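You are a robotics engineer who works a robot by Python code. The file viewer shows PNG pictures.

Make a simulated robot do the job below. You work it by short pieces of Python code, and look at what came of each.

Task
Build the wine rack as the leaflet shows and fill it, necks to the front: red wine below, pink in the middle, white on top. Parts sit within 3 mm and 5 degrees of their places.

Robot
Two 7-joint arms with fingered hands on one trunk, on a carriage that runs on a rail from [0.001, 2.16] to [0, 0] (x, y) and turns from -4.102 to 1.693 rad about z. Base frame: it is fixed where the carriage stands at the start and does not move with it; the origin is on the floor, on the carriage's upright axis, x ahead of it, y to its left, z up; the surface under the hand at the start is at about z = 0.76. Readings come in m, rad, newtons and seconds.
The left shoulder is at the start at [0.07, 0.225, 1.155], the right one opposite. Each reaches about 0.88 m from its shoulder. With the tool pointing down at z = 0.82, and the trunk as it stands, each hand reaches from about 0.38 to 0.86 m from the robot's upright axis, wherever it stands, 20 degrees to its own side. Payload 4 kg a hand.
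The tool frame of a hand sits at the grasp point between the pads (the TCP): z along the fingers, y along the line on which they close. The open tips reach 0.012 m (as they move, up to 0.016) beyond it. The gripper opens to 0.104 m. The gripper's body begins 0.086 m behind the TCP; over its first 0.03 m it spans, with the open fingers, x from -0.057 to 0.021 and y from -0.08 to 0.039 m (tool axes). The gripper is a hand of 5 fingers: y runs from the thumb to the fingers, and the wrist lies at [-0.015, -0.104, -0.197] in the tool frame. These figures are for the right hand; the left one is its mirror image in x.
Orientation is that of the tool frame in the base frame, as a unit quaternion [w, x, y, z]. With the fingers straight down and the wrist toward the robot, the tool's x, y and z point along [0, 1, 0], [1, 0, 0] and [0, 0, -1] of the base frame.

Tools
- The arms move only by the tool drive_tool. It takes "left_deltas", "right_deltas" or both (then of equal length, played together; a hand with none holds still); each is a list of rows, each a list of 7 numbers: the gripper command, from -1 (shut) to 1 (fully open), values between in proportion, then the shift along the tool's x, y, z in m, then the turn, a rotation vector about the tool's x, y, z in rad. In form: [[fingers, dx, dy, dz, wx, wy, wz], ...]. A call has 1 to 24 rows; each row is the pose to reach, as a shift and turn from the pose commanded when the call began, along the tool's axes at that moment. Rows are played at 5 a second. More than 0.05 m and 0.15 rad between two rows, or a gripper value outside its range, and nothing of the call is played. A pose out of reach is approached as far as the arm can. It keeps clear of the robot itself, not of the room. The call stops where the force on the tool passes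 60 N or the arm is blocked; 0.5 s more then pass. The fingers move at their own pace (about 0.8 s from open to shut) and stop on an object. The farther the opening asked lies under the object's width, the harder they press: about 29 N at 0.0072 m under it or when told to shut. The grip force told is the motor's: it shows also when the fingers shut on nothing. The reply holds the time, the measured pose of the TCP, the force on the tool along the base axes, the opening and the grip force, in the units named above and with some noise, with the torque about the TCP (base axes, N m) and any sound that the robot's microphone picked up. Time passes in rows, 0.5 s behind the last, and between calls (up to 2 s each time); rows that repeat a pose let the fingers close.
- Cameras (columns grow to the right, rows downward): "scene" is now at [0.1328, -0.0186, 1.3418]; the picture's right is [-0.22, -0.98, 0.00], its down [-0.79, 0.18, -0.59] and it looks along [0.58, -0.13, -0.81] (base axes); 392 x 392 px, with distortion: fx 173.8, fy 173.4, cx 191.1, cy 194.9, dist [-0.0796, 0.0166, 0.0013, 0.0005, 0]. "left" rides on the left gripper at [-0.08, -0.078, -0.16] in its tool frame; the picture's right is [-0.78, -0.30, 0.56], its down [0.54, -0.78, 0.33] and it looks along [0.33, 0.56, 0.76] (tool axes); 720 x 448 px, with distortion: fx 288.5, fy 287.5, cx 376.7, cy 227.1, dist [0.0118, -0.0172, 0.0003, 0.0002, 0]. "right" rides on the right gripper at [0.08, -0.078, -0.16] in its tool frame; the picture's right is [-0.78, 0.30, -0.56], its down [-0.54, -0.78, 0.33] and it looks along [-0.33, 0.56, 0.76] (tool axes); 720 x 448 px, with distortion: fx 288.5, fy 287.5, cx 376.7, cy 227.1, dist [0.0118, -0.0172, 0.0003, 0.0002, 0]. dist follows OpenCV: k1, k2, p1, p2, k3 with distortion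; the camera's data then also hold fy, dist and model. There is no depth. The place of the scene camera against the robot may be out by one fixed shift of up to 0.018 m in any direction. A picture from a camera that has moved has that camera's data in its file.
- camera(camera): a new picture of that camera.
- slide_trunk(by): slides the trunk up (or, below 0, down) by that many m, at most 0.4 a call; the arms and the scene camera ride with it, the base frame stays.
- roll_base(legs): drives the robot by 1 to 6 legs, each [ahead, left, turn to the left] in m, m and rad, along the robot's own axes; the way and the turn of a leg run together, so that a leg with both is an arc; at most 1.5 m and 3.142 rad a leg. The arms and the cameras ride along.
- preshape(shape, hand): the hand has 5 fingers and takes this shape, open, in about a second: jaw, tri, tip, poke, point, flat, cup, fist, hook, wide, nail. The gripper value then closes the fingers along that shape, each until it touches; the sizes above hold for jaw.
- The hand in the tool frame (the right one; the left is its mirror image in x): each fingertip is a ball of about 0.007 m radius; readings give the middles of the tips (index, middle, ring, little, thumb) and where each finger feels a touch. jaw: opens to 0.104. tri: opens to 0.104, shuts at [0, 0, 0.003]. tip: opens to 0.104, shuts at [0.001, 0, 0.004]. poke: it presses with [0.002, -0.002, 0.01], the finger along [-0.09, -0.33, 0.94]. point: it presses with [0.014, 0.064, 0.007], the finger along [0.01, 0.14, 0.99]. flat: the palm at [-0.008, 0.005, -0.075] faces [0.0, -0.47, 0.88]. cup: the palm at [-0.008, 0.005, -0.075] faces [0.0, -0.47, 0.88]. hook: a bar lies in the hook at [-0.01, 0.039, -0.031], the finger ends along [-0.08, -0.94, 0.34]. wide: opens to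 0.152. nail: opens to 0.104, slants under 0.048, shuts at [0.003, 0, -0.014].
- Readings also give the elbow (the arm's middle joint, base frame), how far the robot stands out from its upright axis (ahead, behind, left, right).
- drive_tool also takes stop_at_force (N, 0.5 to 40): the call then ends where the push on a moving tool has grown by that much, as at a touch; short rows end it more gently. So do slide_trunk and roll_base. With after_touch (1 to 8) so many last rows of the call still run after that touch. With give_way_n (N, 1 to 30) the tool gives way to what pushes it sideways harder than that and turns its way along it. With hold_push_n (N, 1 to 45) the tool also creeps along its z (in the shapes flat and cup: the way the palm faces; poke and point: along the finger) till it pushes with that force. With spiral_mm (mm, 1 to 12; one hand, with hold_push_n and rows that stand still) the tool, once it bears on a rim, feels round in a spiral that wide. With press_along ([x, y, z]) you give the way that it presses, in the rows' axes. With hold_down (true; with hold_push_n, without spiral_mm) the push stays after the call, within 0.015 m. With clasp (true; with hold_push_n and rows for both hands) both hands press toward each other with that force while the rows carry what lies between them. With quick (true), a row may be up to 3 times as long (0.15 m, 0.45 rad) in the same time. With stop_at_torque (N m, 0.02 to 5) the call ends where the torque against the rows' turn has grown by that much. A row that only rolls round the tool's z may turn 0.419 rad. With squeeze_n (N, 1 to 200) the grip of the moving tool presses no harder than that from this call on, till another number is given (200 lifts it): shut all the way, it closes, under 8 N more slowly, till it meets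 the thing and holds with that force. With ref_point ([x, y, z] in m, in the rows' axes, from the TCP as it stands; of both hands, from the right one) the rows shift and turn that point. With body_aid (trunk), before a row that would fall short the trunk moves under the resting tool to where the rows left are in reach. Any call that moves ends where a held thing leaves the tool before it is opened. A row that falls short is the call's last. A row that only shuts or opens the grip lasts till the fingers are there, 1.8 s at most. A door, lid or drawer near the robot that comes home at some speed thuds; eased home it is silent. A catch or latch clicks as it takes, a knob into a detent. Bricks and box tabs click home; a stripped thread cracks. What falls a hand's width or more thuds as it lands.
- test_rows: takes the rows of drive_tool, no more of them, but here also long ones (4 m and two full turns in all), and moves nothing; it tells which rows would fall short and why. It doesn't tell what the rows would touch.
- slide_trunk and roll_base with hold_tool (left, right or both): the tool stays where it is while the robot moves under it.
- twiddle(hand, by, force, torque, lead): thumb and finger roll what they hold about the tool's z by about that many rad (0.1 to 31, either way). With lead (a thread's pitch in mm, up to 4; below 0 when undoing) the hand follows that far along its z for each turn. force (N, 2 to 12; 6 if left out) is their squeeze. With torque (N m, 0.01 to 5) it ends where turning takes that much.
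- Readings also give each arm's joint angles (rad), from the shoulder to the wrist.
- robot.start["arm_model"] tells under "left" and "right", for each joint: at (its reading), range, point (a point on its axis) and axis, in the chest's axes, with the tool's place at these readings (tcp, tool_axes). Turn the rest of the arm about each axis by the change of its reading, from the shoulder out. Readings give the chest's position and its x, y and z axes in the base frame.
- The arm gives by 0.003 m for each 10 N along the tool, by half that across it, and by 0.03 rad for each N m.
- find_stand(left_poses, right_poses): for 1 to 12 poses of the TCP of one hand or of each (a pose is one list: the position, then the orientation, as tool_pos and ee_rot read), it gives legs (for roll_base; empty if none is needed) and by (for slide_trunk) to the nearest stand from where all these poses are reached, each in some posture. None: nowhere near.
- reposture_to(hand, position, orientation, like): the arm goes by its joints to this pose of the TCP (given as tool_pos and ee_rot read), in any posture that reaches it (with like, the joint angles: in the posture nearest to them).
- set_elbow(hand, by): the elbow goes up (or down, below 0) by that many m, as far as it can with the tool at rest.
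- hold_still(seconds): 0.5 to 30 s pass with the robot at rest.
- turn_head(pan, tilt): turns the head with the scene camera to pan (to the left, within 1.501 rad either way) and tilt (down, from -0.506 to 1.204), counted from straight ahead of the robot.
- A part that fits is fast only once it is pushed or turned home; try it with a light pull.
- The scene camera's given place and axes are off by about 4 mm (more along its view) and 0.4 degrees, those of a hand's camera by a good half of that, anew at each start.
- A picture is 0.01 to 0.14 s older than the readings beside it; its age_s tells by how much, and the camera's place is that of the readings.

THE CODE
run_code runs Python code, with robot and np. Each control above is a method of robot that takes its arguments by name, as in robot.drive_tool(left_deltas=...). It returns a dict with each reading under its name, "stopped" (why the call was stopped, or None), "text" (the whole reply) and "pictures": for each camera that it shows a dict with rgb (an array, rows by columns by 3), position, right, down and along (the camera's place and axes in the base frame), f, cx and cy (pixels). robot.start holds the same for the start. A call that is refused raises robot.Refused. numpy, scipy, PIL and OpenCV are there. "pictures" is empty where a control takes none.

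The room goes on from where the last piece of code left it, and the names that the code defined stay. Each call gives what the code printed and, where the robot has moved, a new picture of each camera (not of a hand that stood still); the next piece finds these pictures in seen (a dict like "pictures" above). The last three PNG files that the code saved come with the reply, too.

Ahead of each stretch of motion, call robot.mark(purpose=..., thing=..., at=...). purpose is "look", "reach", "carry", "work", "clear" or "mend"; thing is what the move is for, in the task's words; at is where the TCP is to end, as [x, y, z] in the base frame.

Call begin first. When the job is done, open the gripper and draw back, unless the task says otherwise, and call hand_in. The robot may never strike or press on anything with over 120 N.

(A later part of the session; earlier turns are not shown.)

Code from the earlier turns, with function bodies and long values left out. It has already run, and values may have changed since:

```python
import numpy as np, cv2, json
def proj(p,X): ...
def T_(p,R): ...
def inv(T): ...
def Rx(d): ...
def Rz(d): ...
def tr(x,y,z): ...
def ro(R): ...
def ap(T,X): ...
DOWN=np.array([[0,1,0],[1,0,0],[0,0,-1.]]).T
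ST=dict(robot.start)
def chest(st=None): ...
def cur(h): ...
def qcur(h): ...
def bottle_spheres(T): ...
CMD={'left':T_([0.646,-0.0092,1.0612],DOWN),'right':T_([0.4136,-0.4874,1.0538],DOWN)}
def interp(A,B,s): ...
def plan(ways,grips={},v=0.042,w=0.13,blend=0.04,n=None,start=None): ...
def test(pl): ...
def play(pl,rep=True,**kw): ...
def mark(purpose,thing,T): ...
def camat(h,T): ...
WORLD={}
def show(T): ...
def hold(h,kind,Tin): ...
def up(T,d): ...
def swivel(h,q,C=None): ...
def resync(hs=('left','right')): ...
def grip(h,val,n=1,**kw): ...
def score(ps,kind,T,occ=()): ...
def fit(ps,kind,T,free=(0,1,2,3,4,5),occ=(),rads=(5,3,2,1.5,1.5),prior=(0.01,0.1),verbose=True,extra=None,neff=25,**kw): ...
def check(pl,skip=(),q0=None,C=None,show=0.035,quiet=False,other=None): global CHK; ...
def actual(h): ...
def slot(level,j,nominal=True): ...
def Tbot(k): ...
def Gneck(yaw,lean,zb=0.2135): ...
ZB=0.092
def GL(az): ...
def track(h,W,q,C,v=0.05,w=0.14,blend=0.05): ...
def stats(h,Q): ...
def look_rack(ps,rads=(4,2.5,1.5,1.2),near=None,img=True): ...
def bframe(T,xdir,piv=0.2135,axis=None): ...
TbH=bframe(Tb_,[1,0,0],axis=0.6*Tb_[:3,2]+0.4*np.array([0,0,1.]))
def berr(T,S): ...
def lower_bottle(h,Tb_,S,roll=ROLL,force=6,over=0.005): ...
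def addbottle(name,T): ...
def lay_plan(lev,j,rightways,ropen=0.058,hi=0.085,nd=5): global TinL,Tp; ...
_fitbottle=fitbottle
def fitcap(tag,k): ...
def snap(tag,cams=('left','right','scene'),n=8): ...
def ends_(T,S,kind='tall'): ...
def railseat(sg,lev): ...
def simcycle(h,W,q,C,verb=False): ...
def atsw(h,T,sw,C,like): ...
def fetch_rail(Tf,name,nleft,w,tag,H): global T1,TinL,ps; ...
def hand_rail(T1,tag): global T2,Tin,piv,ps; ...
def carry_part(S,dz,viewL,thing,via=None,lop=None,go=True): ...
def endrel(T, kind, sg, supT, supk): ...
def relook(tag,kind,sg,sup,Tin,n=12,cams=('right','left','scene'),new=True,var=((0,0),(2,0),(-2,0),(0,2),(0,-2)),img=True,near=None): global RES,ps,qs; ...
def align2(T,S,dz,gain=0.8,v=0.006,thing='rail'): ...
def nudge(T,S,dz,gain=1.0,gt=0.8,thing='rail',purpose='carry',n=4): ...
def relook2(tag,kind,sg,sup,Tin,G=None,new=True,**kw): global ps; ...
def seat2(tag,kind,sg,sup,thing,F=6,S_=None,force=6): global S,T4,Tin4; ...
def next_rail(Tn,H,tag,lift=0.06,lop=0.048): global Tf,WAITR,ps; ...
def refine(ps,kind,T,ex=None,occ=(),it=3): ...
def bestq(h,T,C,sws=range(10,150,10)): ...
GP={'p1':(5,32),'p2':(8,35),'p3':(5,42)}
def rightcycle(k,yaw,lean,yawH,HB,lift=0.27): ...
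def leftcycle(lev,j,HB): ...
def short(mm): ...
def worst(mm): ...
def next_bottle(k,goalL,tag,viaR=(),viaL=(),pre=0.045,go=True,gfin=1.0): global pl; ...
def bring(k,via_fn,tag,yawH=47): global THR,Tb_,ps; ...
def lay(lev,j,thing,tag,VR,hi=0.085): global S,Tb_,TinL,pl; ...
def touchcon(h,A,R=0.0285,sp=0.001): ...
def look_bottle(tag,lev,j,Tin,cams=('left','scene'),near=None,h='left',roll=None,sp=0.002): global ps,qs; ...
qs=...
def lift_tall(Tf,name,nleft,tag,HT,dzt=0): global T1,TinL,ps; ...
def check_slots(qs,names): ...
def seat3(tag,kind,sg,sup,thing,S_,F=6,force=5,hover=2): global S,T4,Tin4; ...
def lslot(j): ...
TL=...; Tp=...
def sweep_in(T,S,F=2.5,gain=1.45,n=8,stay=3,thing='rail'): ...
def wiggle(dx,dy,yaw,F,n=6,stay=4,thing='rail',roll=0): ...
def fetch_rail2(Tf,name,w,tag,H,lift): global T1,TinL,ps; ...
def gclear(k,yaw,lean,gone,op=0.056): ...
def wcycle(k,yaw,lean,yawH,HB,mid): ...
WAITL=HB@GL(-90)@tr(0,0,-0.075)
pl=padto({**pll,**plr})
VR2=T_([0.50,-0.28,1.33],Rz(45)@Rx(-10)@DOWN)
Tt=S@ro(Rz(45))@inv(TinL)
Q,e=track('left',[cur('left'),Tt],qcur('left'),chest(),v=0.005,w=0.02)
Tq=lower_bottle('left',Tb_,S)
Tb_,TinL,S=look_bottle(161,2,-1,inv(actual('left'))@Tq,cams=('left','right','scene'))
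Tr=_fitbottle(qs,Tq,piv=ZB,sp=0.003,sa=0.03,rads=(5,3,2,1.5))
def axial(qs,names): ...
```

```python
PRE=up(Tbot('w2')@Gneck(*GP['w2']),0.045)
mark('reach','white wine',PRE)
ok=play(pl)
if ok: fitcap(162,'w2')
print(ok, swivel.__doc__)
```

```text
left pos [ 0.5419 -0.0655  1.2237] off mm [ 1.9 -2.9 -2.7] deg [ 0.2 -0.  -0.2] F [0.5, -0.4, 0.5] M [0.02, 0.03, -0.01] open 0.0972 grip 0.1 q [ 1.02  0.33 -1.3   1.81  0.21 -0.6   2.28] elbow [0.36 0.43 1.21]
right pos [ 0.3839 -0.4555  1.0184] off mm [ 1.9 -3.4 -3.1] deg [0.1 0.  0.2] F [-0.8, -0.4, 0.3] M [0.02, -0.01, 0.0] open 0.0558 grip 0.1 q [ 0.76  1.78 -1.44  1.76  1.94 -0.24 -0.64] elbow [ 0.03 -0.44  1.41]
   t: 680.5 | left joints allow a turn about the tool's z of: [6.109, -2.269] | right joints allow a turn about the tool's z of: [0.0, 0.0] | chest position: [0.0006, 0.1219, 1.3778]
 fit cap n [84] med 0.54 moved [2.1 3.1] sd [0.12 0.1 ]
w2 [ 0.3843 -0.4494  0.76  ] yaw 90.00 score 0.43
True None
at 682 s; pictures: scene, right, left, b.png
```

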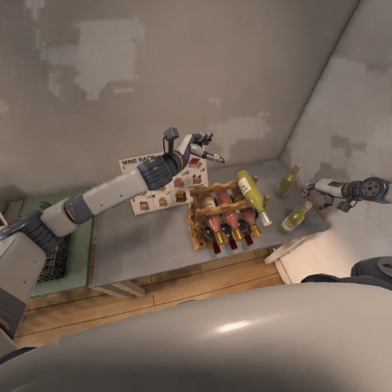

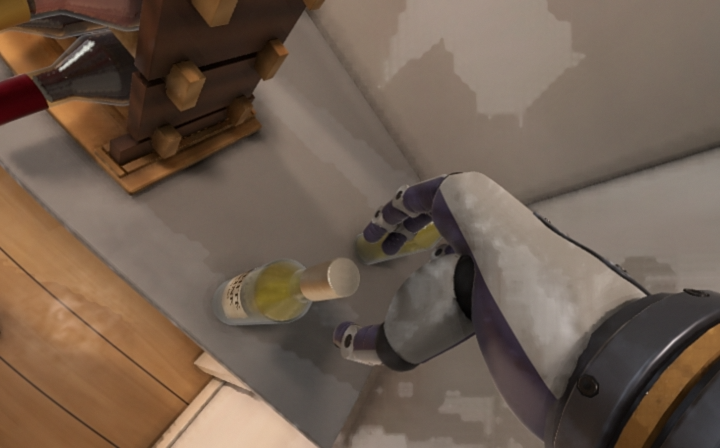

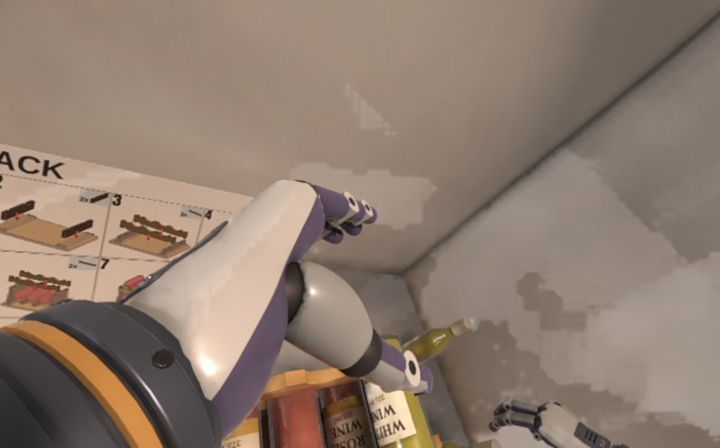

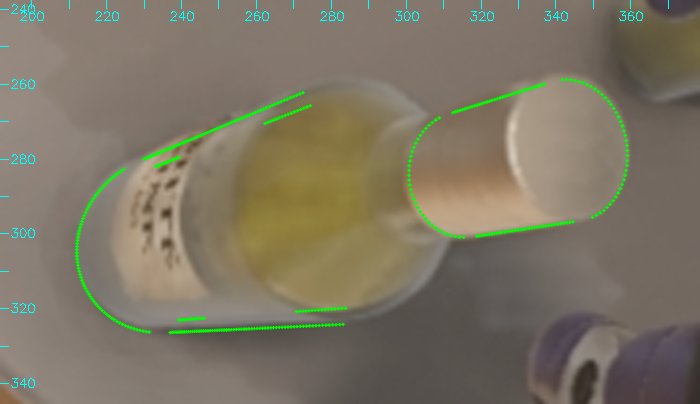

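```python
ok=bring('w2',lambda A,THR:[up(A,0.2),T_([0.47,-0.36,THR[2,3]-0.01],interp(A,THR,0.5)[:3,:3])],163,yawH=50)
print(ok)
```

```text
off lateral 0.3 along pinch 0.3 z -0.9
right pos [ 0.3847 -0.4492  0.9765] off mm [ 0.3 -0.5  0.9] deg [-0.1  0.1  0.1] F [0.7, -0.1, -0.3] M [0.02, -0.03, 0.06] open 0.0191 grip 22.7 q [ 0.69  1.7  -1.47  1.71  1.87 -0.14 -0.58] elbow [ 0.05 -0.44  1.4 ]
   t: 688.3 | left_mean force: [0.03, 0.11, 0.14] | right_mean force: [0.17, 0.0, -0.1] | right_touch: [[0.0057, 0.0121, 0.0039], [-0.0065, 0.012, 0.0025], -, -, [0.0002, -0.0139, 0.0029]] | right joints allow a turn about the tool's z of: [0.0, 0.0] | chest position: [0.0007, 0.122, 1.3778]
cap off the pinch centre mm [ 1.3 -0.6] R 17.6
grip ok True
rows 23 self (0.047, 'finger0.0', 'held', 22)
  right margin 0.36 err 0.0001 0.000 q [ 1.22  0.88 -0.59  1.84  1.43 -1.65 -0.13] sw 52 elbow [ 0.28 -0.36  1.32]
  near: [('r', 'table', -0.009, 'held', 0), ('r', 's2R', 0.016, 'held', 18)]
  test: every row is in reach
right pos [ 0.5387 -0.1272  1.3333] off mm [-1.   1.6  2.8] deg [ 0.4  0.2 -0.2] F [0.7, 0.8, -6.3] M [0.06, 0.02, 0.03] open 0.0168 grip 28.0 q [ 1.24  0.9  -0.63  1.84  1.45 -1.62 -0.12] elbow [ 0.28 -0.37  1.32]
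   t: 694.6 | right_touch: [[0.007, 0.0124, 0.0045], [-0.0084, 0.0116, 0.0046], -, -, [-0.0013, -0.0127, 0.0017]] | right joints allow a turn about the tool's z of: [3.316, -2.618] | chest position: [0.0016, 0.1206, 1.378]
 fit cap n [34, 48, 67] med 0.31 moved [-0.3 -0.4  0.  -0.1  0.1] sd [0.47 0.79 0.06 0.22 0.13]
 body [(62, 4.8, 0.6), (85, 5.4, -0.3), (120, 3.3, 1.0), (22, 2.9, -2.1), (55, 4.7, 2.8), (85, 6.1, 1.3), (120, 4.8, -0.6)]
 pivot moved mm [ 2.5  0.5 -1.5] axis [0.032 0.016 0.999] was [ 0.003 -0.007  1.   ]
[ 0.5349 -0.1313  1.1151] yaw 124.79 [0.0318 0.0162 0.9994]
True
at 696 s; pictures: scene, right, a.png
```

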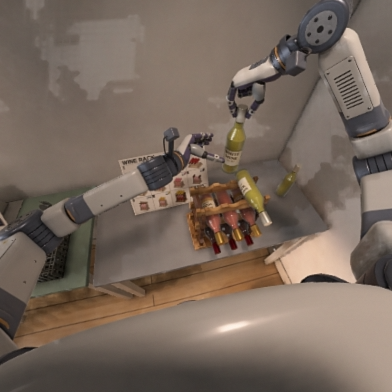

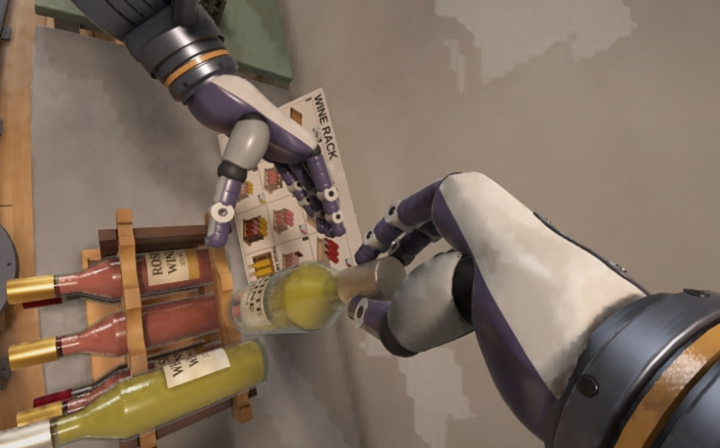

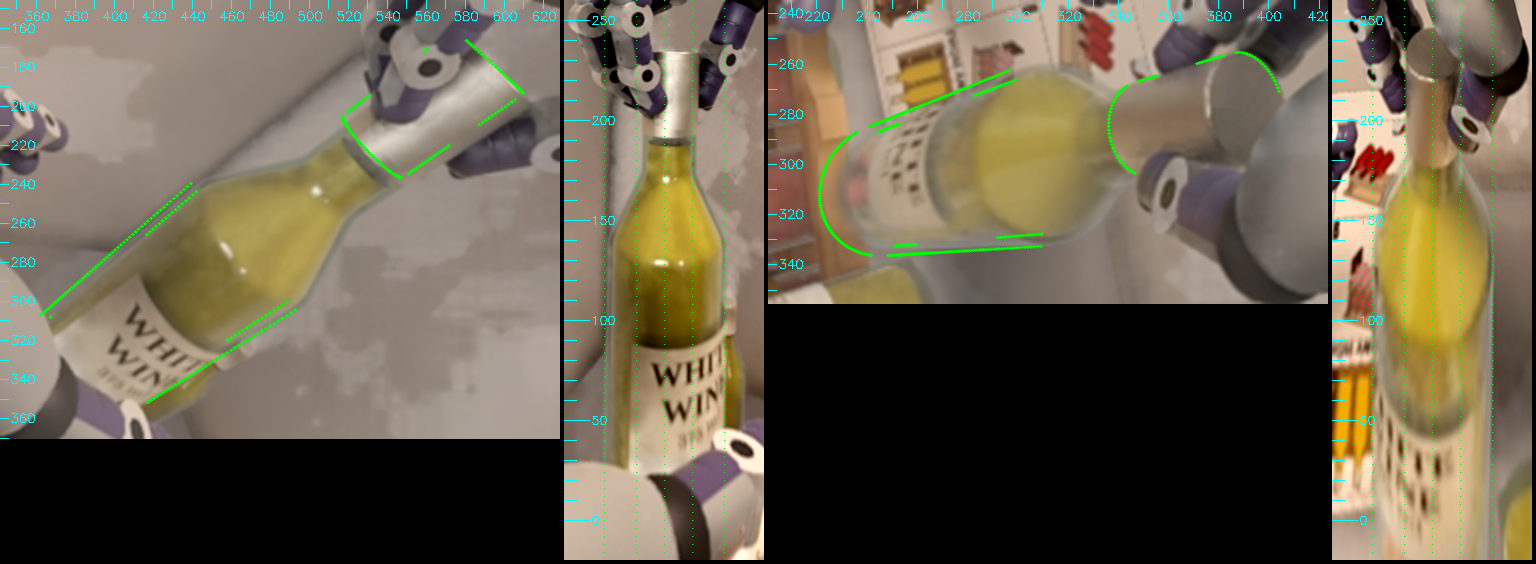

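```python
ok=lay(2,0,'white wine',164,[VR2])
print(ok)
```

```text
rows 6 self (0.016, 'thumb.1', 'held', 5)
  left margin 0.53 err 0.0001 0.000 q [ 0.98  0.13 -1.3   1.64  0.13 -0.61  2.3 ] sw 59 elbow [0.36 0.37 1.19]
  near: []
  test: every row is in reach
off [ 1.   0.7 -1.6] None
left pos [ 0.5407 -0.1309  1.2059] off mm [ 1.7  3.3 -1.2] deg [ 0.2 -0.1  0.4] F [-0.2, -0.3, 1.0] M [0.02, -0.02, 0.01] open 0.0579 grip 0.2 q [ 0.98  0.14 -1.3   1.65  0.12 -0.62  2.31] elbow [0.36 0.37 1.19]
   t: 703.1 | left_mean force: [-0.31, 0.01, 0.03] | left_touch: [[-0.005, 0.025, 0.0039], -, -, [0.042, 0.0206, -0.0089], [0.0001, -0.0326, 0.0009]] | right_mean force: [-0.2, -0.09, -6.58] | right_touch: [[0.0083, 0.0096, 0.0045], [-0.0051, 0.0112, 0.0031], -, -, [0.0016, -0.0145, 0.0031]] | left joints allow a turn about the tool's z of: [6.109, -2.269] | chest position: [0.0009, 0.1213, 1.3765]
left ok False
False
at 703 s; pictures: scene, left
```

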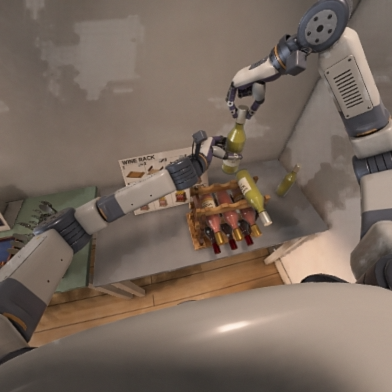

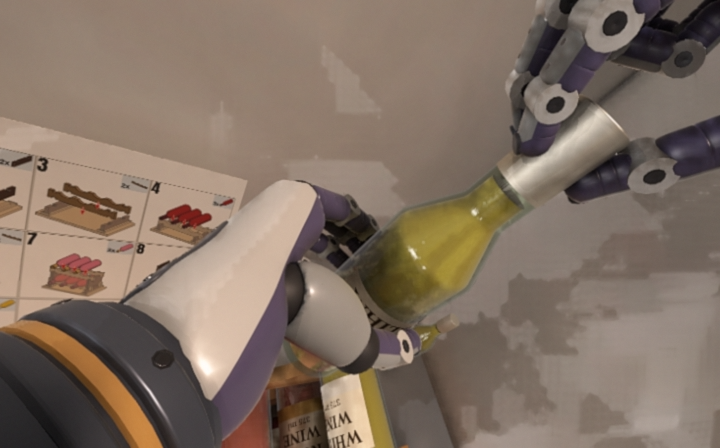

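```python
grip('left',-1,n=2,squeeze_n=29); tc=ST['left_touch'] or [None]*5
okL=ST['left_grip_force']>22 and all(tc[i] is not None for i in(0,1,4)) and ST['left_opening']>0.042; print('left ok',okL)
def lay2(lev,j,thing,tag,VR,hi=0.085):
    global Tb_,TinL,S,pl
    pl=lay_plan(lev,j,[tr(0,-0.07,0.045)@actual('right')]+list(VR),hi=hi); near=min([v[0] for kk,v in CHK['worst'].items()]+[1])
    if not(test(pl) and CHK['self_'][0]>0.008 and near>0.004): print('not played'); return False
    mark('carry',thing,Tp)
    if not play(pl): return False
    Tb_,TinL,S=look_bottle(tag,lev,j,TinL,cams=('left','right','scene')); return True
if okL: print(lay2(2,0,'white wine',164,[VR2]))
```

```text
left pos [ 0.5402 -0.1313  1.2059] off mm [ 1.2  2.9 -1.2] deg [ 0.2 -0.1  0.3] F [-1.2, -0.1, 0.5] M [0.06, -0.09, -0.01] open 0.0457 grip 29.5 q [ 0.98  0.14 -1.3   1.65  0.12 -0.62  2.31] elbow [0.36 0.37 1.19]
   t: 704.0 | left_mean force: [-0.12, -0.62, 0.0] | left_touch: [[-0.005, 0.0278, 0.003], [0.0107, 0.0275, 0.004], [0.027, 0.0289, 0.0018], -, [-0.0002, -0.0307, 0.001]] | right_mean force: [0.4, 0.54, -6.86] | right_touch: [[0.0083, 0.0116, 0.0035], [-0.0046, 0.0113, 0.0042], -, -, [0.0011, -0.0152, 0.0029]] | left joints allow a turn about the tool's z of: [6.109, -2.269] | chest position: [0.0009, 0.1213, 1.3765]
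left ok True
rows 23 self (0.01, 'held', 'finger1.0', 3)
  left margin 0.53 err 0.0001 0.000 q [ 0.99  0.19 -1.57  1.53 -0.76 -0.02  1.58] sw 71 elbow [0.36 0.39 1.19]
  right margin 0.29 err 0.0002 0.000 q [ 1.05  1.27 -0.45  1.8   1.64 -1.54 -0.39] sw 59 elbow [ 0.17 -0.43  1.34]
  near: [('l', 'railB2', 0.01, 'held', 22), ('l', 'railF2', 0.01, 'held', 22), ('l', 's2R', 0.017, 'held', 22)]
  test: every row is in reach
left pos [ 0.4655 -0.1309  1.0781] off mm [-1.6  0.7  0.8] deg [-0.3  0.3 -0.2] F [0.1, -0.3, -0.8] M [-0.01, 0.01, 0.01] open 0.044 grip 29.0 q [ 0.98  0.19 -1.56  1.53 -0.68 -0.02  1.49] elbow [0.36 0.39 1.19]
right pos [ 0.5028 -0.283   1.3295] off mm [ 2.8 -3.  -0.5] deg [ 0.2 -0.3 -0.1] F [0.1, 0.0, 0.5] M [-0.02, -0.05, 0.01] open 0.06 grip 0.0 q [ 1.03  1.27 -0.43  1.79  1.63 -1.54 -0.4 ] elbow [ 0.17 -0.43  1.34]
   t: 710.8 | left_touch: [[-0.0044, 0.0263, 0.0031], [0.0114, 0.0272, 0.0045], [0.027, 0.0273, 0.0008], -, [-0.0003, -0.032, 0.001]] | left joints allow a turn about the tool's z of: [3.84, -1.92] | right joints allow a turn about the tool's z of: [1.571, -2.618] | chest position: [0.0008, 0.1213, 1.3769]
l/base 7 0.07 | l/tallR1 21 0.07 | l/railB2 76 0.31 | l/railF2 100 0.19 | r/base 121 0.97 | r/lowR 48 0.12 | r/railB0 35 0.34 | r/railF0 28 0.13 | r/tallR0 61 0.09 | r/railB1 34 0.28 | r/railF1 28 0.14 | r/tallR1 128 0.44 | r/tallL1 42 0.30 | r/railB2 71 0.20 | r/railF2 111 0.29 | s/base 224 0.37 | s/lowL 40 0.48 | s/railB0 29 0.32 | s/railF0 27 0.28 | s/tallL0 65 0.33 | s/railB1 8 0.47 | s/tallL1 17 0.51 | s/railB2 23 0.18 | s/railF2 127 0.18
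 cams [[0.0, 0.0, 0.0], [-1.7, 0.5, 1.3], [1.0, -0.1, 0.5]]
base [ 0.4866 -0.1289  0.76  ] yaw 89.93
 cap scores [0.56, 0.55, 0.55, 0.47, 0.44, 0.42, 0.42, 0.41]
 fit cap n [85, 56, 99] med 0.63 moved [ 0.4  0.5  0.   0.1 -0.1] sd [0.76 0.47 0.04 0.13 0.21]
 body [(94, 4.2, -0.4), (120, 6.6, -1.0), (19, 5.6, -2.5), (128, 4.8, 1.7)]
 pivot moved mm [ 1.4  0.2 -4.1] axis [-0.996  0.078  0.042] was [-0.997  0.082  0.009]
bottle - slot at back rail [-0.9 -5.8 18. ] front rail [-0.5  1.7 22.1]
 in hand moved [ 2.7 -3.  -1.4] [ 1.5 -4.4 -0.1]
True
at 711 s; pictures: scene, right, left, a.png
```

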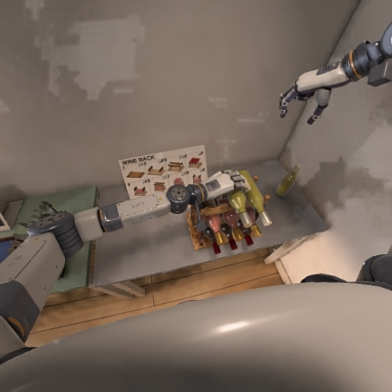

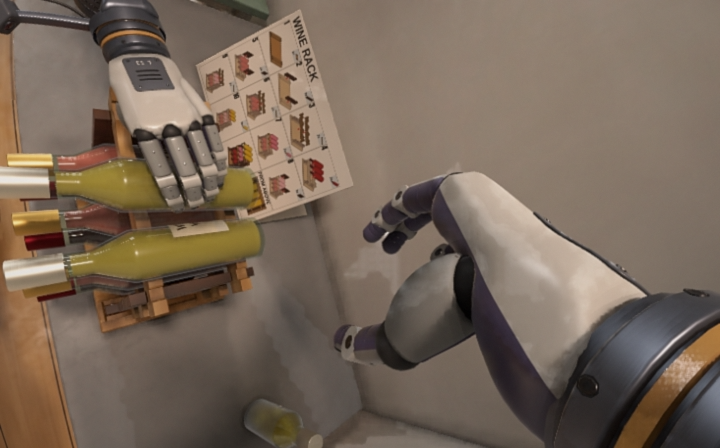

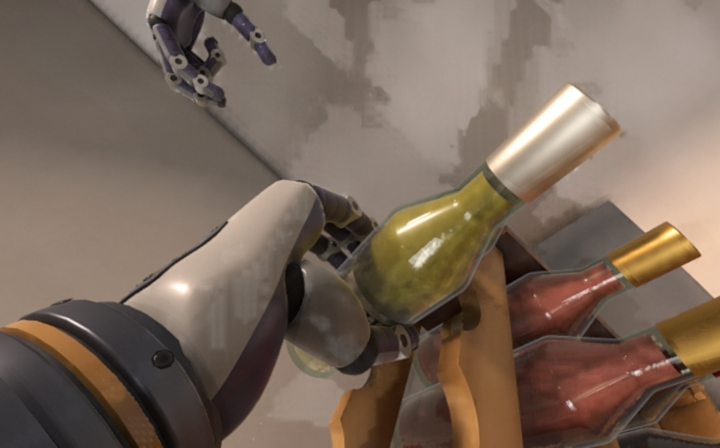

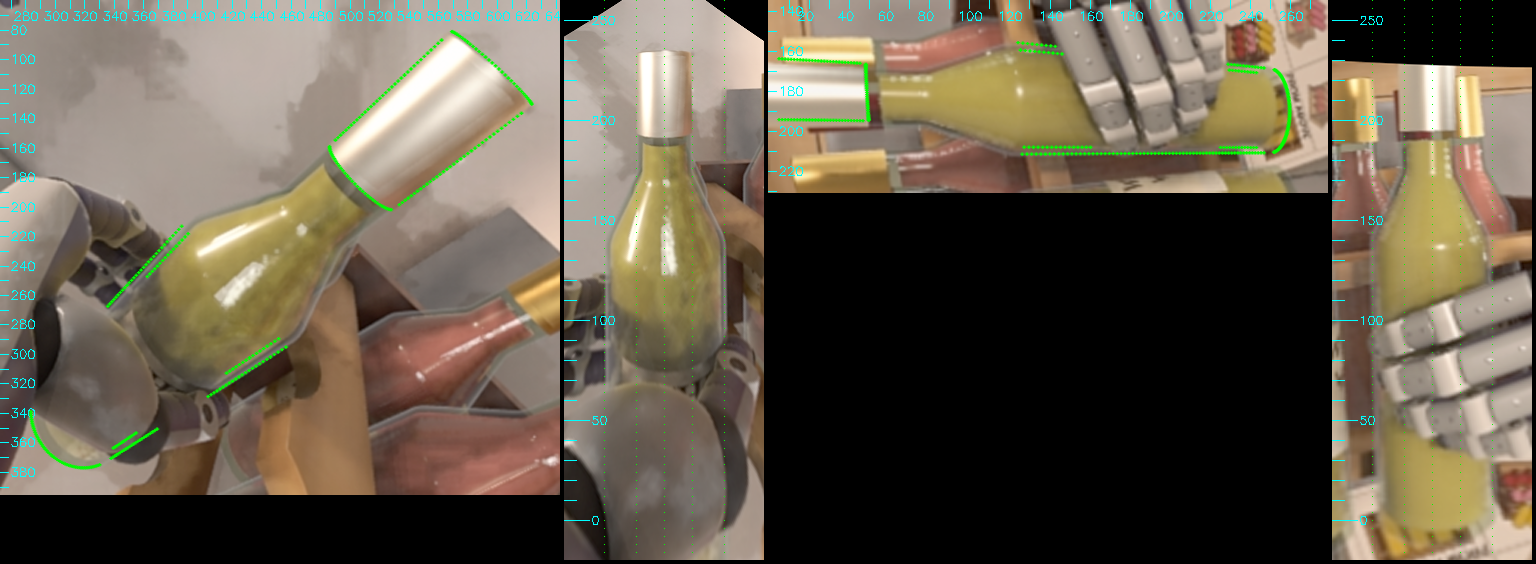

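```python
mark('carry','white wine',S@ro(Rz(45))@inv(TinL)); Tq=lower_bottle('left',Tb_,S); print(berr(Tq,S))
```

```text
stopped: True | down mm 21.4 of 20.8 dF [ 0.4 -0.1  1.9]
left pos [ 0.4664 -0.1292  1.0557] off mm [-0.   1.5 -0.1] deg [ 0.1 -0.  -0.1] F [0.5, -0.4, 1.1] M [0.07, -0.04, -0.02] open 0.0446 grip 28.9 q [ 0.9   0.19 -1.54  1.52 -0.82 -0.08  1.52] elbow [0.33 0.38 1.17]
   t: 714.4 | left_touch: [[-0.0051, 0.0271, 0.0029], [0.0102, 0.0292, 0.0042], [0.0269, 0.0285, 0.0008], [0.0424, 0.0227, -0.0083], [-0.0003, -0.0305, -0.0005]] | left joints allow a turn about the tool's z of: [3.316, -1.571] | chest position: [0.002, 0.1221, 1.3777] | stopped in row 11 (left hand): the force on the tool changed by as much as was asked; the commanded pose now lies on the row's line, as far along as the tool got
bottle - slot at back rail [ 0.4  0.4 -0.3] front rail [ 0.5  1.  -0.6]
None
at 714 s; pictures: scene, left
```

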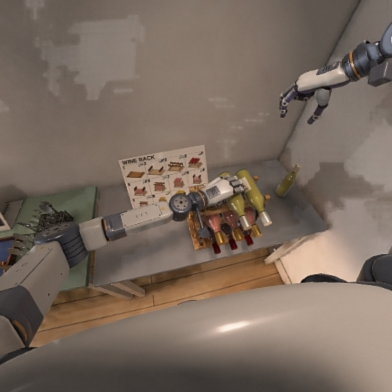

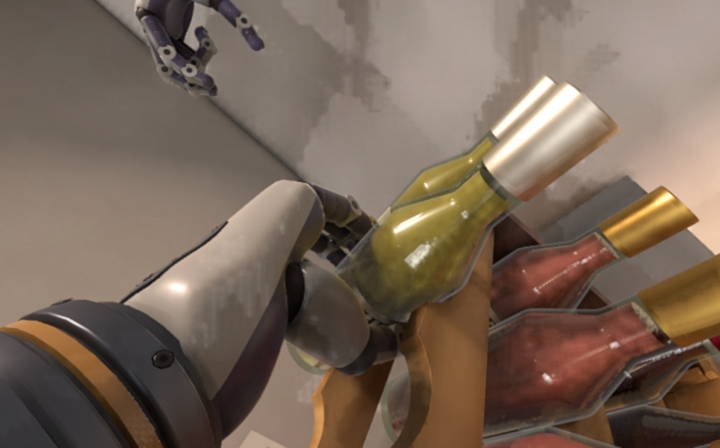

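```python
ps=snap(165,('left','right','scene'))
for p in ps: p['S']=np.vstack([p['S'],bottle_spheres(Tq)])
qs=look_rack(ps,img=False)
Tq2=_fitbottle(qs,Tq,piv=ZB,sp=0.003,sa=0.03,rads=(5,3,2,1.5)); S_=slot(2,0,False); berr(Tq2,S_)
ps2=snap(165,('left','right','scene'))
for p,q in zip(ps2,qs): q2=dict(q); 
axial([dict(q,S=p['S']) for p,q in zip(ps2,qs)],['s2R','s2M','s1R','s1M','s1L'])
```

```text
l/tallR1 8 0.11 | l/railB2 53 0.27 | l/railF2 72 0.20 | r/base 138 0.67 | r/lowR 52 0.10 | r/railB0 32 0.27 | r/railF0 25 0.16 | r/tallR0 69 0.15 | r/railB1 32 0.35 | r/railF1 27 0.39 | r/tallR1 125 0.41 | r/tallL1 58 0.32 | r/railB2 117 0.27 | r/railF2 84 0.32 | s/base 195 0.35 | s/lowL 46 0.40 | s/railB0 6 0.05 | s/railF0 13 0.04 | s/tallL0 10 0.46 | s/railF1 14 0.69 | s/tallL1 25 0.53 | s/railB2 50 0.33 | s/railF2 114 0.21
 cams [[0.0, 0.0, 0.0], [1.6, 1.0, 0.6], [2.0, -1.1, 2.9]]
base [ 0.4878 -0.1302  0.76  ] yaw 89.97
 fit cap n [67, 71, 98] med 0.51 moved [-0.8 -0.5 -0.  -0.1  0.2] sd [0.78 0.66 0.04 0.18 0.21]
 body [(20, 3.3, 2.0), (129, 4.4, -0.5)]
 pivot moved mm [ 1.  -0.6 -2.2] axis [-1.    -0.003  0.01 ] was [-1.     0.009 -0.003]
bottle - slot at back rail [-0.2  2.2 -3.4] front rail [-0.2  1.5 -2.4]
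s2R ['left [-1.   0.3 -1. ] sc 0.34', 'right [-1.2 -0.4  0.2] sc 0.60', 'scene [-2.5 -0.   0. ] sc 0.69']
s2M ['left [-0.1  1.1  0.1] sc 0.50', 'right [ 0.2 -0.1  0.1] sc 0.59', 'scene [-1.5 -0.3  0.1] sc 0.77']
s1R ['right [ 0.5 -1.3 -0.1] sc 0.57', 'scene [-0.3  0.2 -0.1] sc 0.49']
s1M ['right [1.  0.8 0.3] sc 0.54', 'scene [ 0.3  0.2 -0.1] sc 0.55']
s1L ['right [ 3.2 -0.2 -0. ] sc 0.49', 'scene [ 1.8  0.3 -0.1] sc 0.45']
at 714 s; pictures: a.png
```

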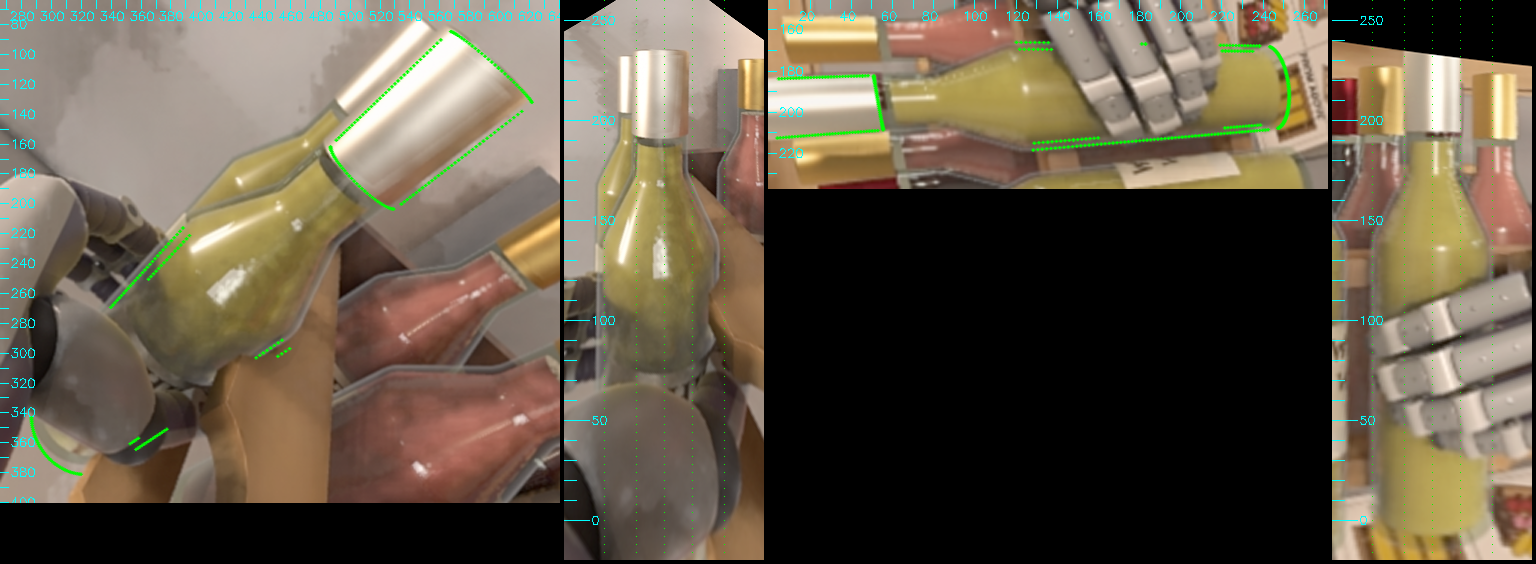

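```python
addbottle('s2M',slot(2,0,False))
ok=next_bottle('w3',WAITL,166,go=False)
print(CHK['self_'], {k:v for k,v in CHK['worst'].items() if v[0]<0.03})
print(len(pl['left']),len(pl['right']), show(Tbot('w3')))
```

```text
rows 20 self (0.209, 'finger3.2', 'finger0.0', 1)
  left margin 0.58 err 0.0001 0.000 q [ 1.02  0.34 -1.29  1.82  0.21 -0.61  2.29] sw 64 elbow [0.36 0.44 1.21]
  right margin 0.51 err 0.0002 0.000 q [ 0.62  1.11 -0.66  1.1   0.95 -0.64 -0.37] sw 79 elbow [ 0.17 -0.4   1.26]
  near: [('l', 'railF2', 0.003, 'thumb.2', 0), ('l', 's2M', 0.004, 'thumb.1', 0), ('l', 's2R', 0.009, 'finger0.0', 0), ('r', 'w3', 0.02, 'finger0.0', 13)]
  test: every row is in reach
not played
(0.209, 'finger3.2', 'finger0.0', 1) {('left', 'railF2'): (0.0030513216477051908, 'thumb.2', 0), ('left', 's2R'): (0.008771432283950949, 'finger0.0', 0), ('left', 's2M'): (0.004431020856944941, 'thumb.1', 0), ('right', 'w3'): (0.019704759825819703, 'finger0.0', 13)}
20 20 [ 0.5985 -0.545   0.76  ] yaw 90.00
at 714 s; pictures: scene
```

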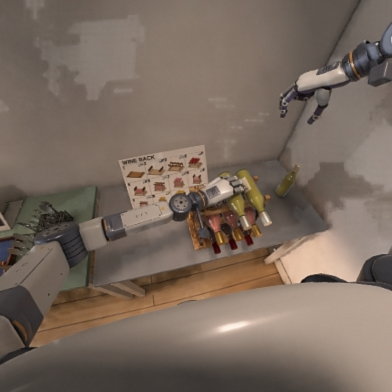

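```python
PRE=up(Tbot('w3')@Gneck(*GP['w3']),0.045)
mark('reach','white wine',PRE)
ok=play(pl)
if ok: fitcap(166,'w3')
print(ok)
```

```text
left pos [ 0.54   -0.063   1.2261] off mm [ 0.  -0.4 -0.3] deg [ 0.2 -0.1  0.4] F [0.6, 0.2, 0.3] M [-0.01, 0.0, 0.0] open 0.1039 grip 0.1 q [ 1.    0.33 -1.27  1.82  0.22 -0.62  2.26] elbow [0.35 0.43 1.21]
right pos [ 0.5975 -0.5438  1.0231] off mm [-0.7 -0.2  2. ] deg [-0.1 -0.1  0.3] F [0.4, 0.9, 0.5] M [0.03, -0.04, 0.0] open 0.0574 grip 0.0 q [ 0.61  1.11 -0.63  1.11  0.94 -0.65 -0.38] elbow [ 0.17 -0.4   1.25]
   t: 719.4 | left joints allow a turn about the tool's z of: [6.109, -2.793] | right joints allow a turn about the tool's z of: [2.269, -0.873] | chest position: [0.0018, 0.122, 1.378]
 fit cap n [96] med 0.37 moved [-0.1  0.1] sd [0.11 0.13]
w3 [ 0.5984 -0.5449  0.76  ] yaw 90.00 score 0.35
True
at 719 s; pictures: scene, right, left, b.png
```

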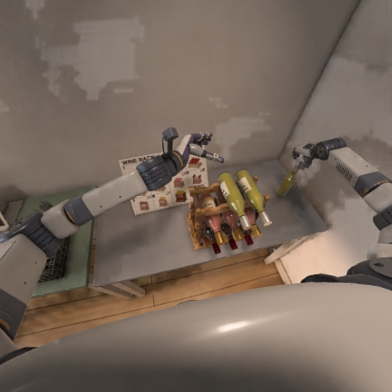

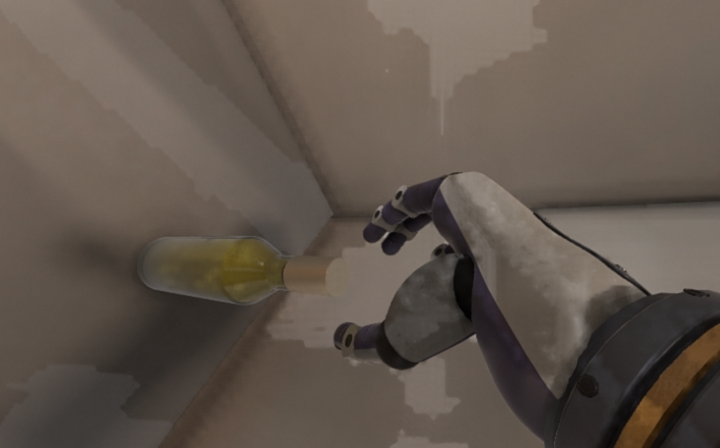

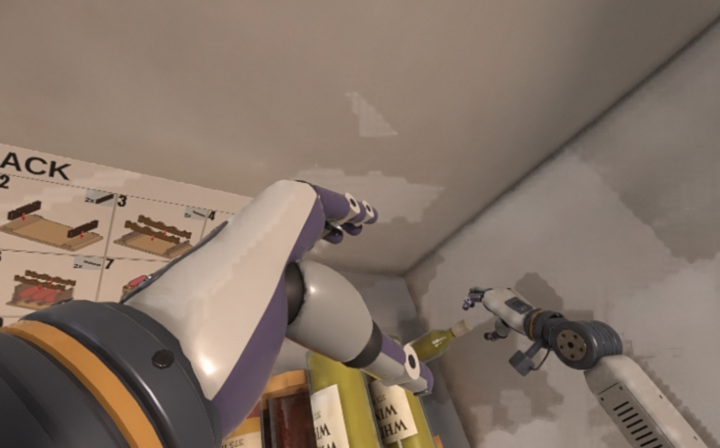

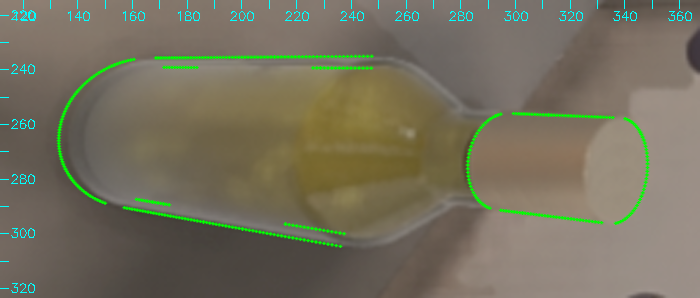

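```python
ok=bring('w3',lambda A,THR:[up(A,0.2),T_([0.56,-0.38,THR[2,3]-0.008],interp(A,THR,0.5)[:3,:3])],167,yawH=50)
print(ok)
```

```text
off lateral -1.0 along pinch 0.4 z -0.4
right pos [ 0.5991 -0.5445  0.976 ] off mm [ 0.4 -0.1  0.3] deg [ 0.  -0.2 -0.1] F [0.7, 0.1, 0.5] M [0.03, -0.07, -0.03] open 0.0175 grip 23.7 q [ 0.59  1.03 -0.65  0.99  0.93 -0.56 -0.42] elbow [ 0.19 -0.39  1.23]
   t: 723.5 | left_mean force: [0.02, -0.07, 0.0] | right_mean force: [0.21, -0.28, -0.11] | right_touch: [[0.0075, 0.0129, 0.005], [-0.0056, 0.0122, 0.0029], -, -, [0.0005, -0.0126, 0.0026]] | right joints allow a turn about the tool's z of: [2.094, -0.698] | chest position: [0.002, 0.122, 1.378]
cap off the pinch centre mm [0.6 1. ] R 18.4
grip ok True
rows 24 self (0.048, 'thumb.0', 'held', 23)
  right margin 0.41 err 0.0001 0.000 q [ 1.19  0.92 -0.63  2.09  1.13 -1.6  -0.15] sw 57 elbow [ 0.27 -0.37  1.31]
  near: [('r', 'table', -0.009, 'held', 0), ('r', 's2R', 0.017, 'held', 20), ('r', 's2M', 0.018, 'held', 23)]
  test: every row is in reach
right pos [ 0.5406 -0.1277  1.3295] off mm [ 0.2  1.6 -1.5] deg [-0.2  0.2  0.4] F [0.1, 0.4, -6.0] M [0.03, 0.03, -0.02] open 0.016 grip 28.4 q [ 1.18  0.91 -0.64  2.09  1.13 -1.59 -0.15] elbow [ 0.27 -0.37  1.31]
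   t: 729.0 | right_touch: [[0.0079, 0.012, 0.0036], [-0.0107, 0.0108, 0.0031], -, -, [-0.0007, -0.0133, 0.0028]] | right joints allow a turn about the tool's z of: [1.222, -3.142] | chest position: [0.0013, 0.1216, 1.3786]
 fit cap n [42, 44, 64] med 0.24 moved [-0.2 -0.2 -0.  -0.   0.1] sd [0.41 0.62 0.05 0.17 0.12]
 body [(61, 6.5, -0.1), (85, 4.2, 0.7), (120, 3.4, -0.2), (22, 5.2, -0.2), (55, 3.5, -0.4), (85, 4.5, 1.3), (120, 4.5, 0.4)]
 pivot moved mm [ 2.5  0.7 -0.9] axis [0.017 0.05  0.999] was [0.004 0.001 1.   ]
[ 0.5393 -0.1383  1.112 ] yaw 130.37 [0.017  0.0497 0.9986]
True
at 729 s; pictures: scene, right, a.png
```

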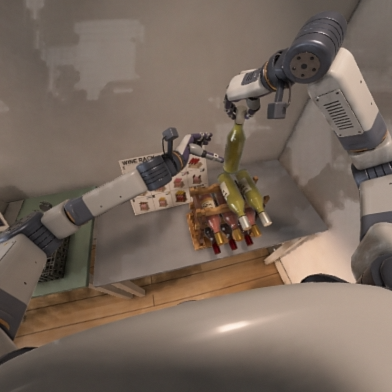

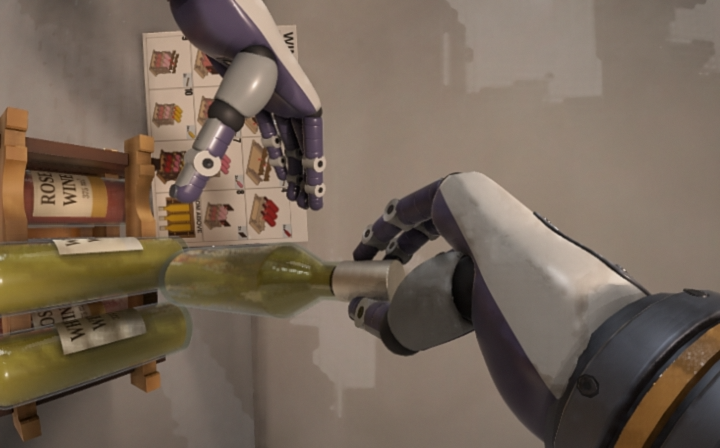

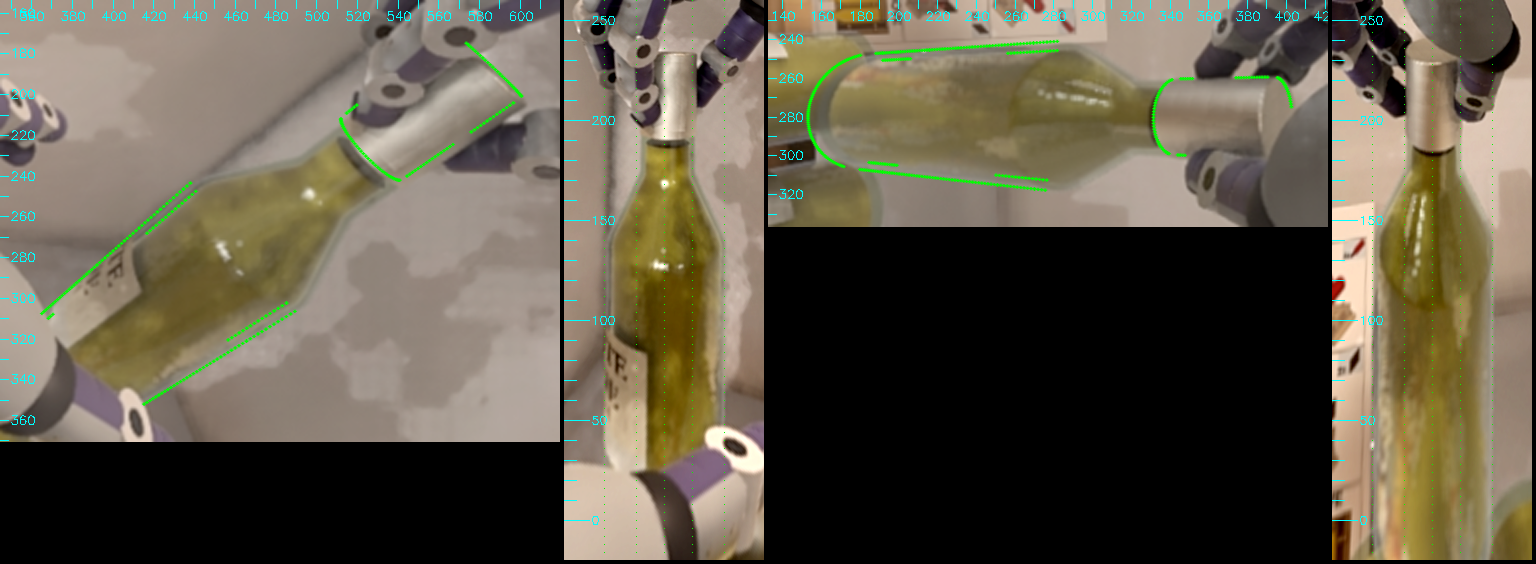

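```python
SL=slot(2,1,False)
for VRc in [VR2,T_([0.47,-0.25,1.33],Rz(45)@Rx(-10)@DOWN),T_([0.46,-0.26,1.32],Rz(40)@Rx(-14)@DOWN),T_([0.45,-0.27,1.30],Rz(40)@Rx(-10)@DOWN)]:
    try:
        c=camat('right',VRc)
        P=np.array([ap(up(SL,0.02),[0,0,z]) for z in (0,0.19,0.235)]+[ap(slot(1,1,False),[0,0,z]) for z in (0.19,0.235)])
        print(np.round(c['position'],3),np.round(proj(c,P),0).tolist())
    except Exception as e: print(e)
```

```text
[ 0.369 -0.26   1.474] [[245.0, 140.0], [60.0, 125.0], [-1.0, 123.0], [66.0, 173.0], [17.0, 174.0]]
only integers, slices (`:`), ellipsis (`...`), numpy.newaxis (`None`) and integer or boolean arrays are valid indices
only integers, slices (`:`), ellipsis (`...`), numpy.newaxis (`None`) and integer or boolean arrays are valid indices
only integers, slices (`:`), ellipsis (`...`), numpy.newaxis (`None`) and integer or boolean arrays are valid indices
at 729 s; pictures: none, as the robot has not moved
```

```python
P={}
for p in ps: P[p['cam']+'0']=dict(p)
print(P.keys())
for VRc in [VR2,T_([0.47,-0.25,1.33],Rz(45)@Rx(-10)@DOWN),T_([0.46,-0.26,1.32],Rz(40)@Rx(-14)@DOWN),T_([0.45,-0.27,1.30],Rz(40)@Rx(-10)@DOWN),T_([0.45,-0.25,1.31],Rz(45)@Rx(-10)@DOWN)]:
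    c=camat('right',VRc)
    XX=np.array([ap(up(SL,0.02),[0,0,z]) for z in (0,0.19,0.235)]+[ap(slot(1,1,False),[0,0,z]) for z in (0.19,0.235)])
    print(np.round(c['position'],3),np.round(proj(c,XX),0).tolist())
```

```text
dict_keys(['left0', 'right0', 'scene0'])
[ 0.369 -0.26   1.474] [[245.0, 140.0], [60.0, 125.0], [-1.0, 123.0], [66.0, 173.0], [17.0, 174.0]]
[ 0.339 -0.23   1.474] [[269.0, 160.0], [102.0, 154.0], [44.0, 152.0], [100.0, 193.0], [54.0, 195.0]]
[ 0.325 -0.221  1.456] [[256.0, 135.0], [75.0, 130.0], [11.0, 130.0], [72.0, 174.0], [21.0, 177.0]]
[ 0.322 -0.239  1.444] [[274.0, 133.0], [103.0, 130.0], [41.0, 130.0], [101.0, 177.0], [53.0, 181.0]]
[ 0.319 -0.23   1.454] [[287.0, 155.0], [127.0, 147.0], [70.0, 144.0], [120.0, 188.0], [74.0, 189.0]]
at 729 s; pictures: none, as the robot has not moved
```

```python
def left_take(Tb_,thing):
    global TbH,TL
    TbH=bframe(Tb_,[1,0,0],axis=0.7*Tb_[:3,2]+0.3*np.array([0,0,1.])); TL=TbH@GL(-90); resync(); hold('right','bottle',inv(CMD['right'])@TbH)
    pl=plan({'left':TL},v=0.022); check(pl)
    if not test(pl): return False
    mark('reach',thing,TL)
    if not play(pl,rep=False): return False
    o=(inv(TL)@actual('left'))[:3,3]; print('off',(o*1e3).round(1),ST['left_touch'])
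    if o[2]<-0.004 or o[2]>0.008: print('depth off'); return False
    grip('left',-1,n=4,squeeze_n=29); tc=ST['left_touch'] or [None]*5
    ok=ST['left_grip_force']>22 and all(tc[i] is not None for i in(0,1,4)) and ST['left_opening']>0.042; print('left ok',ok); return ok
VR3=T_([0.46,-0.25,1.325],Rz(45)@Rx(-10)@DOWN)
ok=lay(2,1,'white wine',168,[VR3])
print(ok)
```

```text
rows 6 self (0.015, 'thumb.3', 'held', 5)
  left margin 0.51 err 0.0001 0.000 q [ 0.94  0.11 -1.27  1.61  0.09 -0.58  2.28] sw 56 elbow [0.35 0.36 1.18]
  near: []
  test: every row is in reach
off [ 0.5  0.6 -1.6] None
left pos [ 0.5423 -0.1344  1.2031] off mm [ 0.8  2.5 -0.9] deg [-0.  -0.2 -0.3] F [0.2, -0.1, -0.1] M [-0.01, -0.1, 0.02] open 0.0465 grip 29.2 q [ 0.94  0.12 -1.27  1.62  0.1  -0.58  2.28] elbow [0.35 0.37 1.18]
   t: 734.0 | left_mean force: [-0.18, -0.15, -0.08] | left_touch: [[-0.0054, 0.0285, 0.0028], [0.011, 0.029, 0.0038], [0.028, 0.0293, -0.0003], -, [0.0, -0.0302, 0.0014]] | right_mean force: [0.15, 0.15, -6.54] | right_touch: [[0.0084, 0.0127, 0.0051], [-0.0064, 0.011, 0.0029], -, -, [0.001, -0.0146, 0.0027]] | left joints allow a turn about the tool's z of: [5.934, -2.443] | chest position: [0.001, 0.1212, 1.3779]
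left ok True
rows 23 self (0.012, 'held', 'finger0.0', 3)
  left margin 0.52 err 0.0001 0.000 q [ 0.94  0.39 -1.5   1.67 -0.73  0.06  1.5 ] sw 71 elbow [0.33 0.45 1.19]
  right margin 0.36 err 0.0000 0.000 q [ 0.93  1.38 -0.37  1.99  1.7  -1.46 -0.28] sw 65 elbow [ 0.13 -0.44  1.35]
  near: [('l', 's2M', 0.008, 'held', 8), ('l', 'railB2', 0.01, 'held', 22), ('l', 'railF2', 0.01, 'held', 22)]
  test: every row is in reach
left pos [ 0.4662 -0.0588  1.0799] off mm [-2.9 -0.1  2.6] deg [-0.1  0.3  0.2] F [-0.1, -0.3, -0.9] M [-0.08, -0.01, -0.01] open 0.0449 grip 29.2 q [ 0.95  0.39 -1.52  1.69 -0.69  0.04  1.48] elbow [0.33 0.46 1.19]
right pos [ 0.461  -0.2497  1.3275] off mm [1.  0.3 2.5] deg [-0.1 -0.  -0.2] F [0.1, 1.0, -0.7] M [0.0, 0.01, 0.02] open 0.0575 grip 0.0 q [ 0.94  1.37 -0.37  1.98  1.69 -1.48 -0.27] elbow [ 0.14 -0.44  1.35]
   t: 740.6 | left_touch: [[-0.0068, 0.0261, 0.0031], [0.011, 0.0273, 0.0034], [0.0275, 0.0292, 0.0001], -, [-0.0004, -0.0301, 0.0012]] | left joints allow a turn about the tool's z of: [4.538, -2.443] | right joints allow a turn about the tool's z of: [1.396, -2.793] | chest position: [0.0013, 0.1212, 1.3773]
l/tallL1 54 0.22 | l/railB2 83 0.19 | l/railF2 109 0.20 | r/base 79 0.48 | r/lowR 25 0.12 | r/railB0 26 0.20 | r/railF0 25 0.23 | r/tallR0 32 0.55 | r/railB1 14 0.17 | r/railF1 30 0.22 | r/tallR1 85 0.15 | r/railB2 72 0.25 | r/railF2 95 0.28 | s/base 243 0.37 | s/lowL 63 0.29 | s/railB0 29 0.22 | s/railF0 35 0.34 | s/tallL0 125 0.26 | s/railB1 28 0.34 | s/railF1 31 0.30 | s/tallL1 108 0.28 | s/railB2 18 0.09 | s/railF2 117 0.32
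 cams [[0.0, 0.0, 0.0], [2.3, 1.1, 0.2], [0.7, -0.6, 0.7]]
base [ 0.4864 -0.1293  0.76  ] yaw 89.93
 cap scores [0.47, 0.47, 0.47, 0.47, 0.43, 0.43, 0.41, 0.4]
 fit cap n [83, 63, 95] med 0.46 moved [ 0.7 -0.2  0.  -0.1 -0.2] sd [0.8  0.61 0.05 0.17 0.21]
 body [(120, 5.0, 0.9), (15, 5.9, -1.2)]
 pivot moved mm [ 1.7 -2.9 -5. ] axis [-0.999  0.     0.037] was [-1.    -0.026 -0.004]
bottle - slot at back rail [ 0.1 -5.6 19.6] front rail [ 0.2 -5.9 23.3]
 in hand moved [ 5.6 -1.5 -1.7] [-1.3 -1.2  0. ]
True
at 741 s; pictures: scene, right, left, a.png
```

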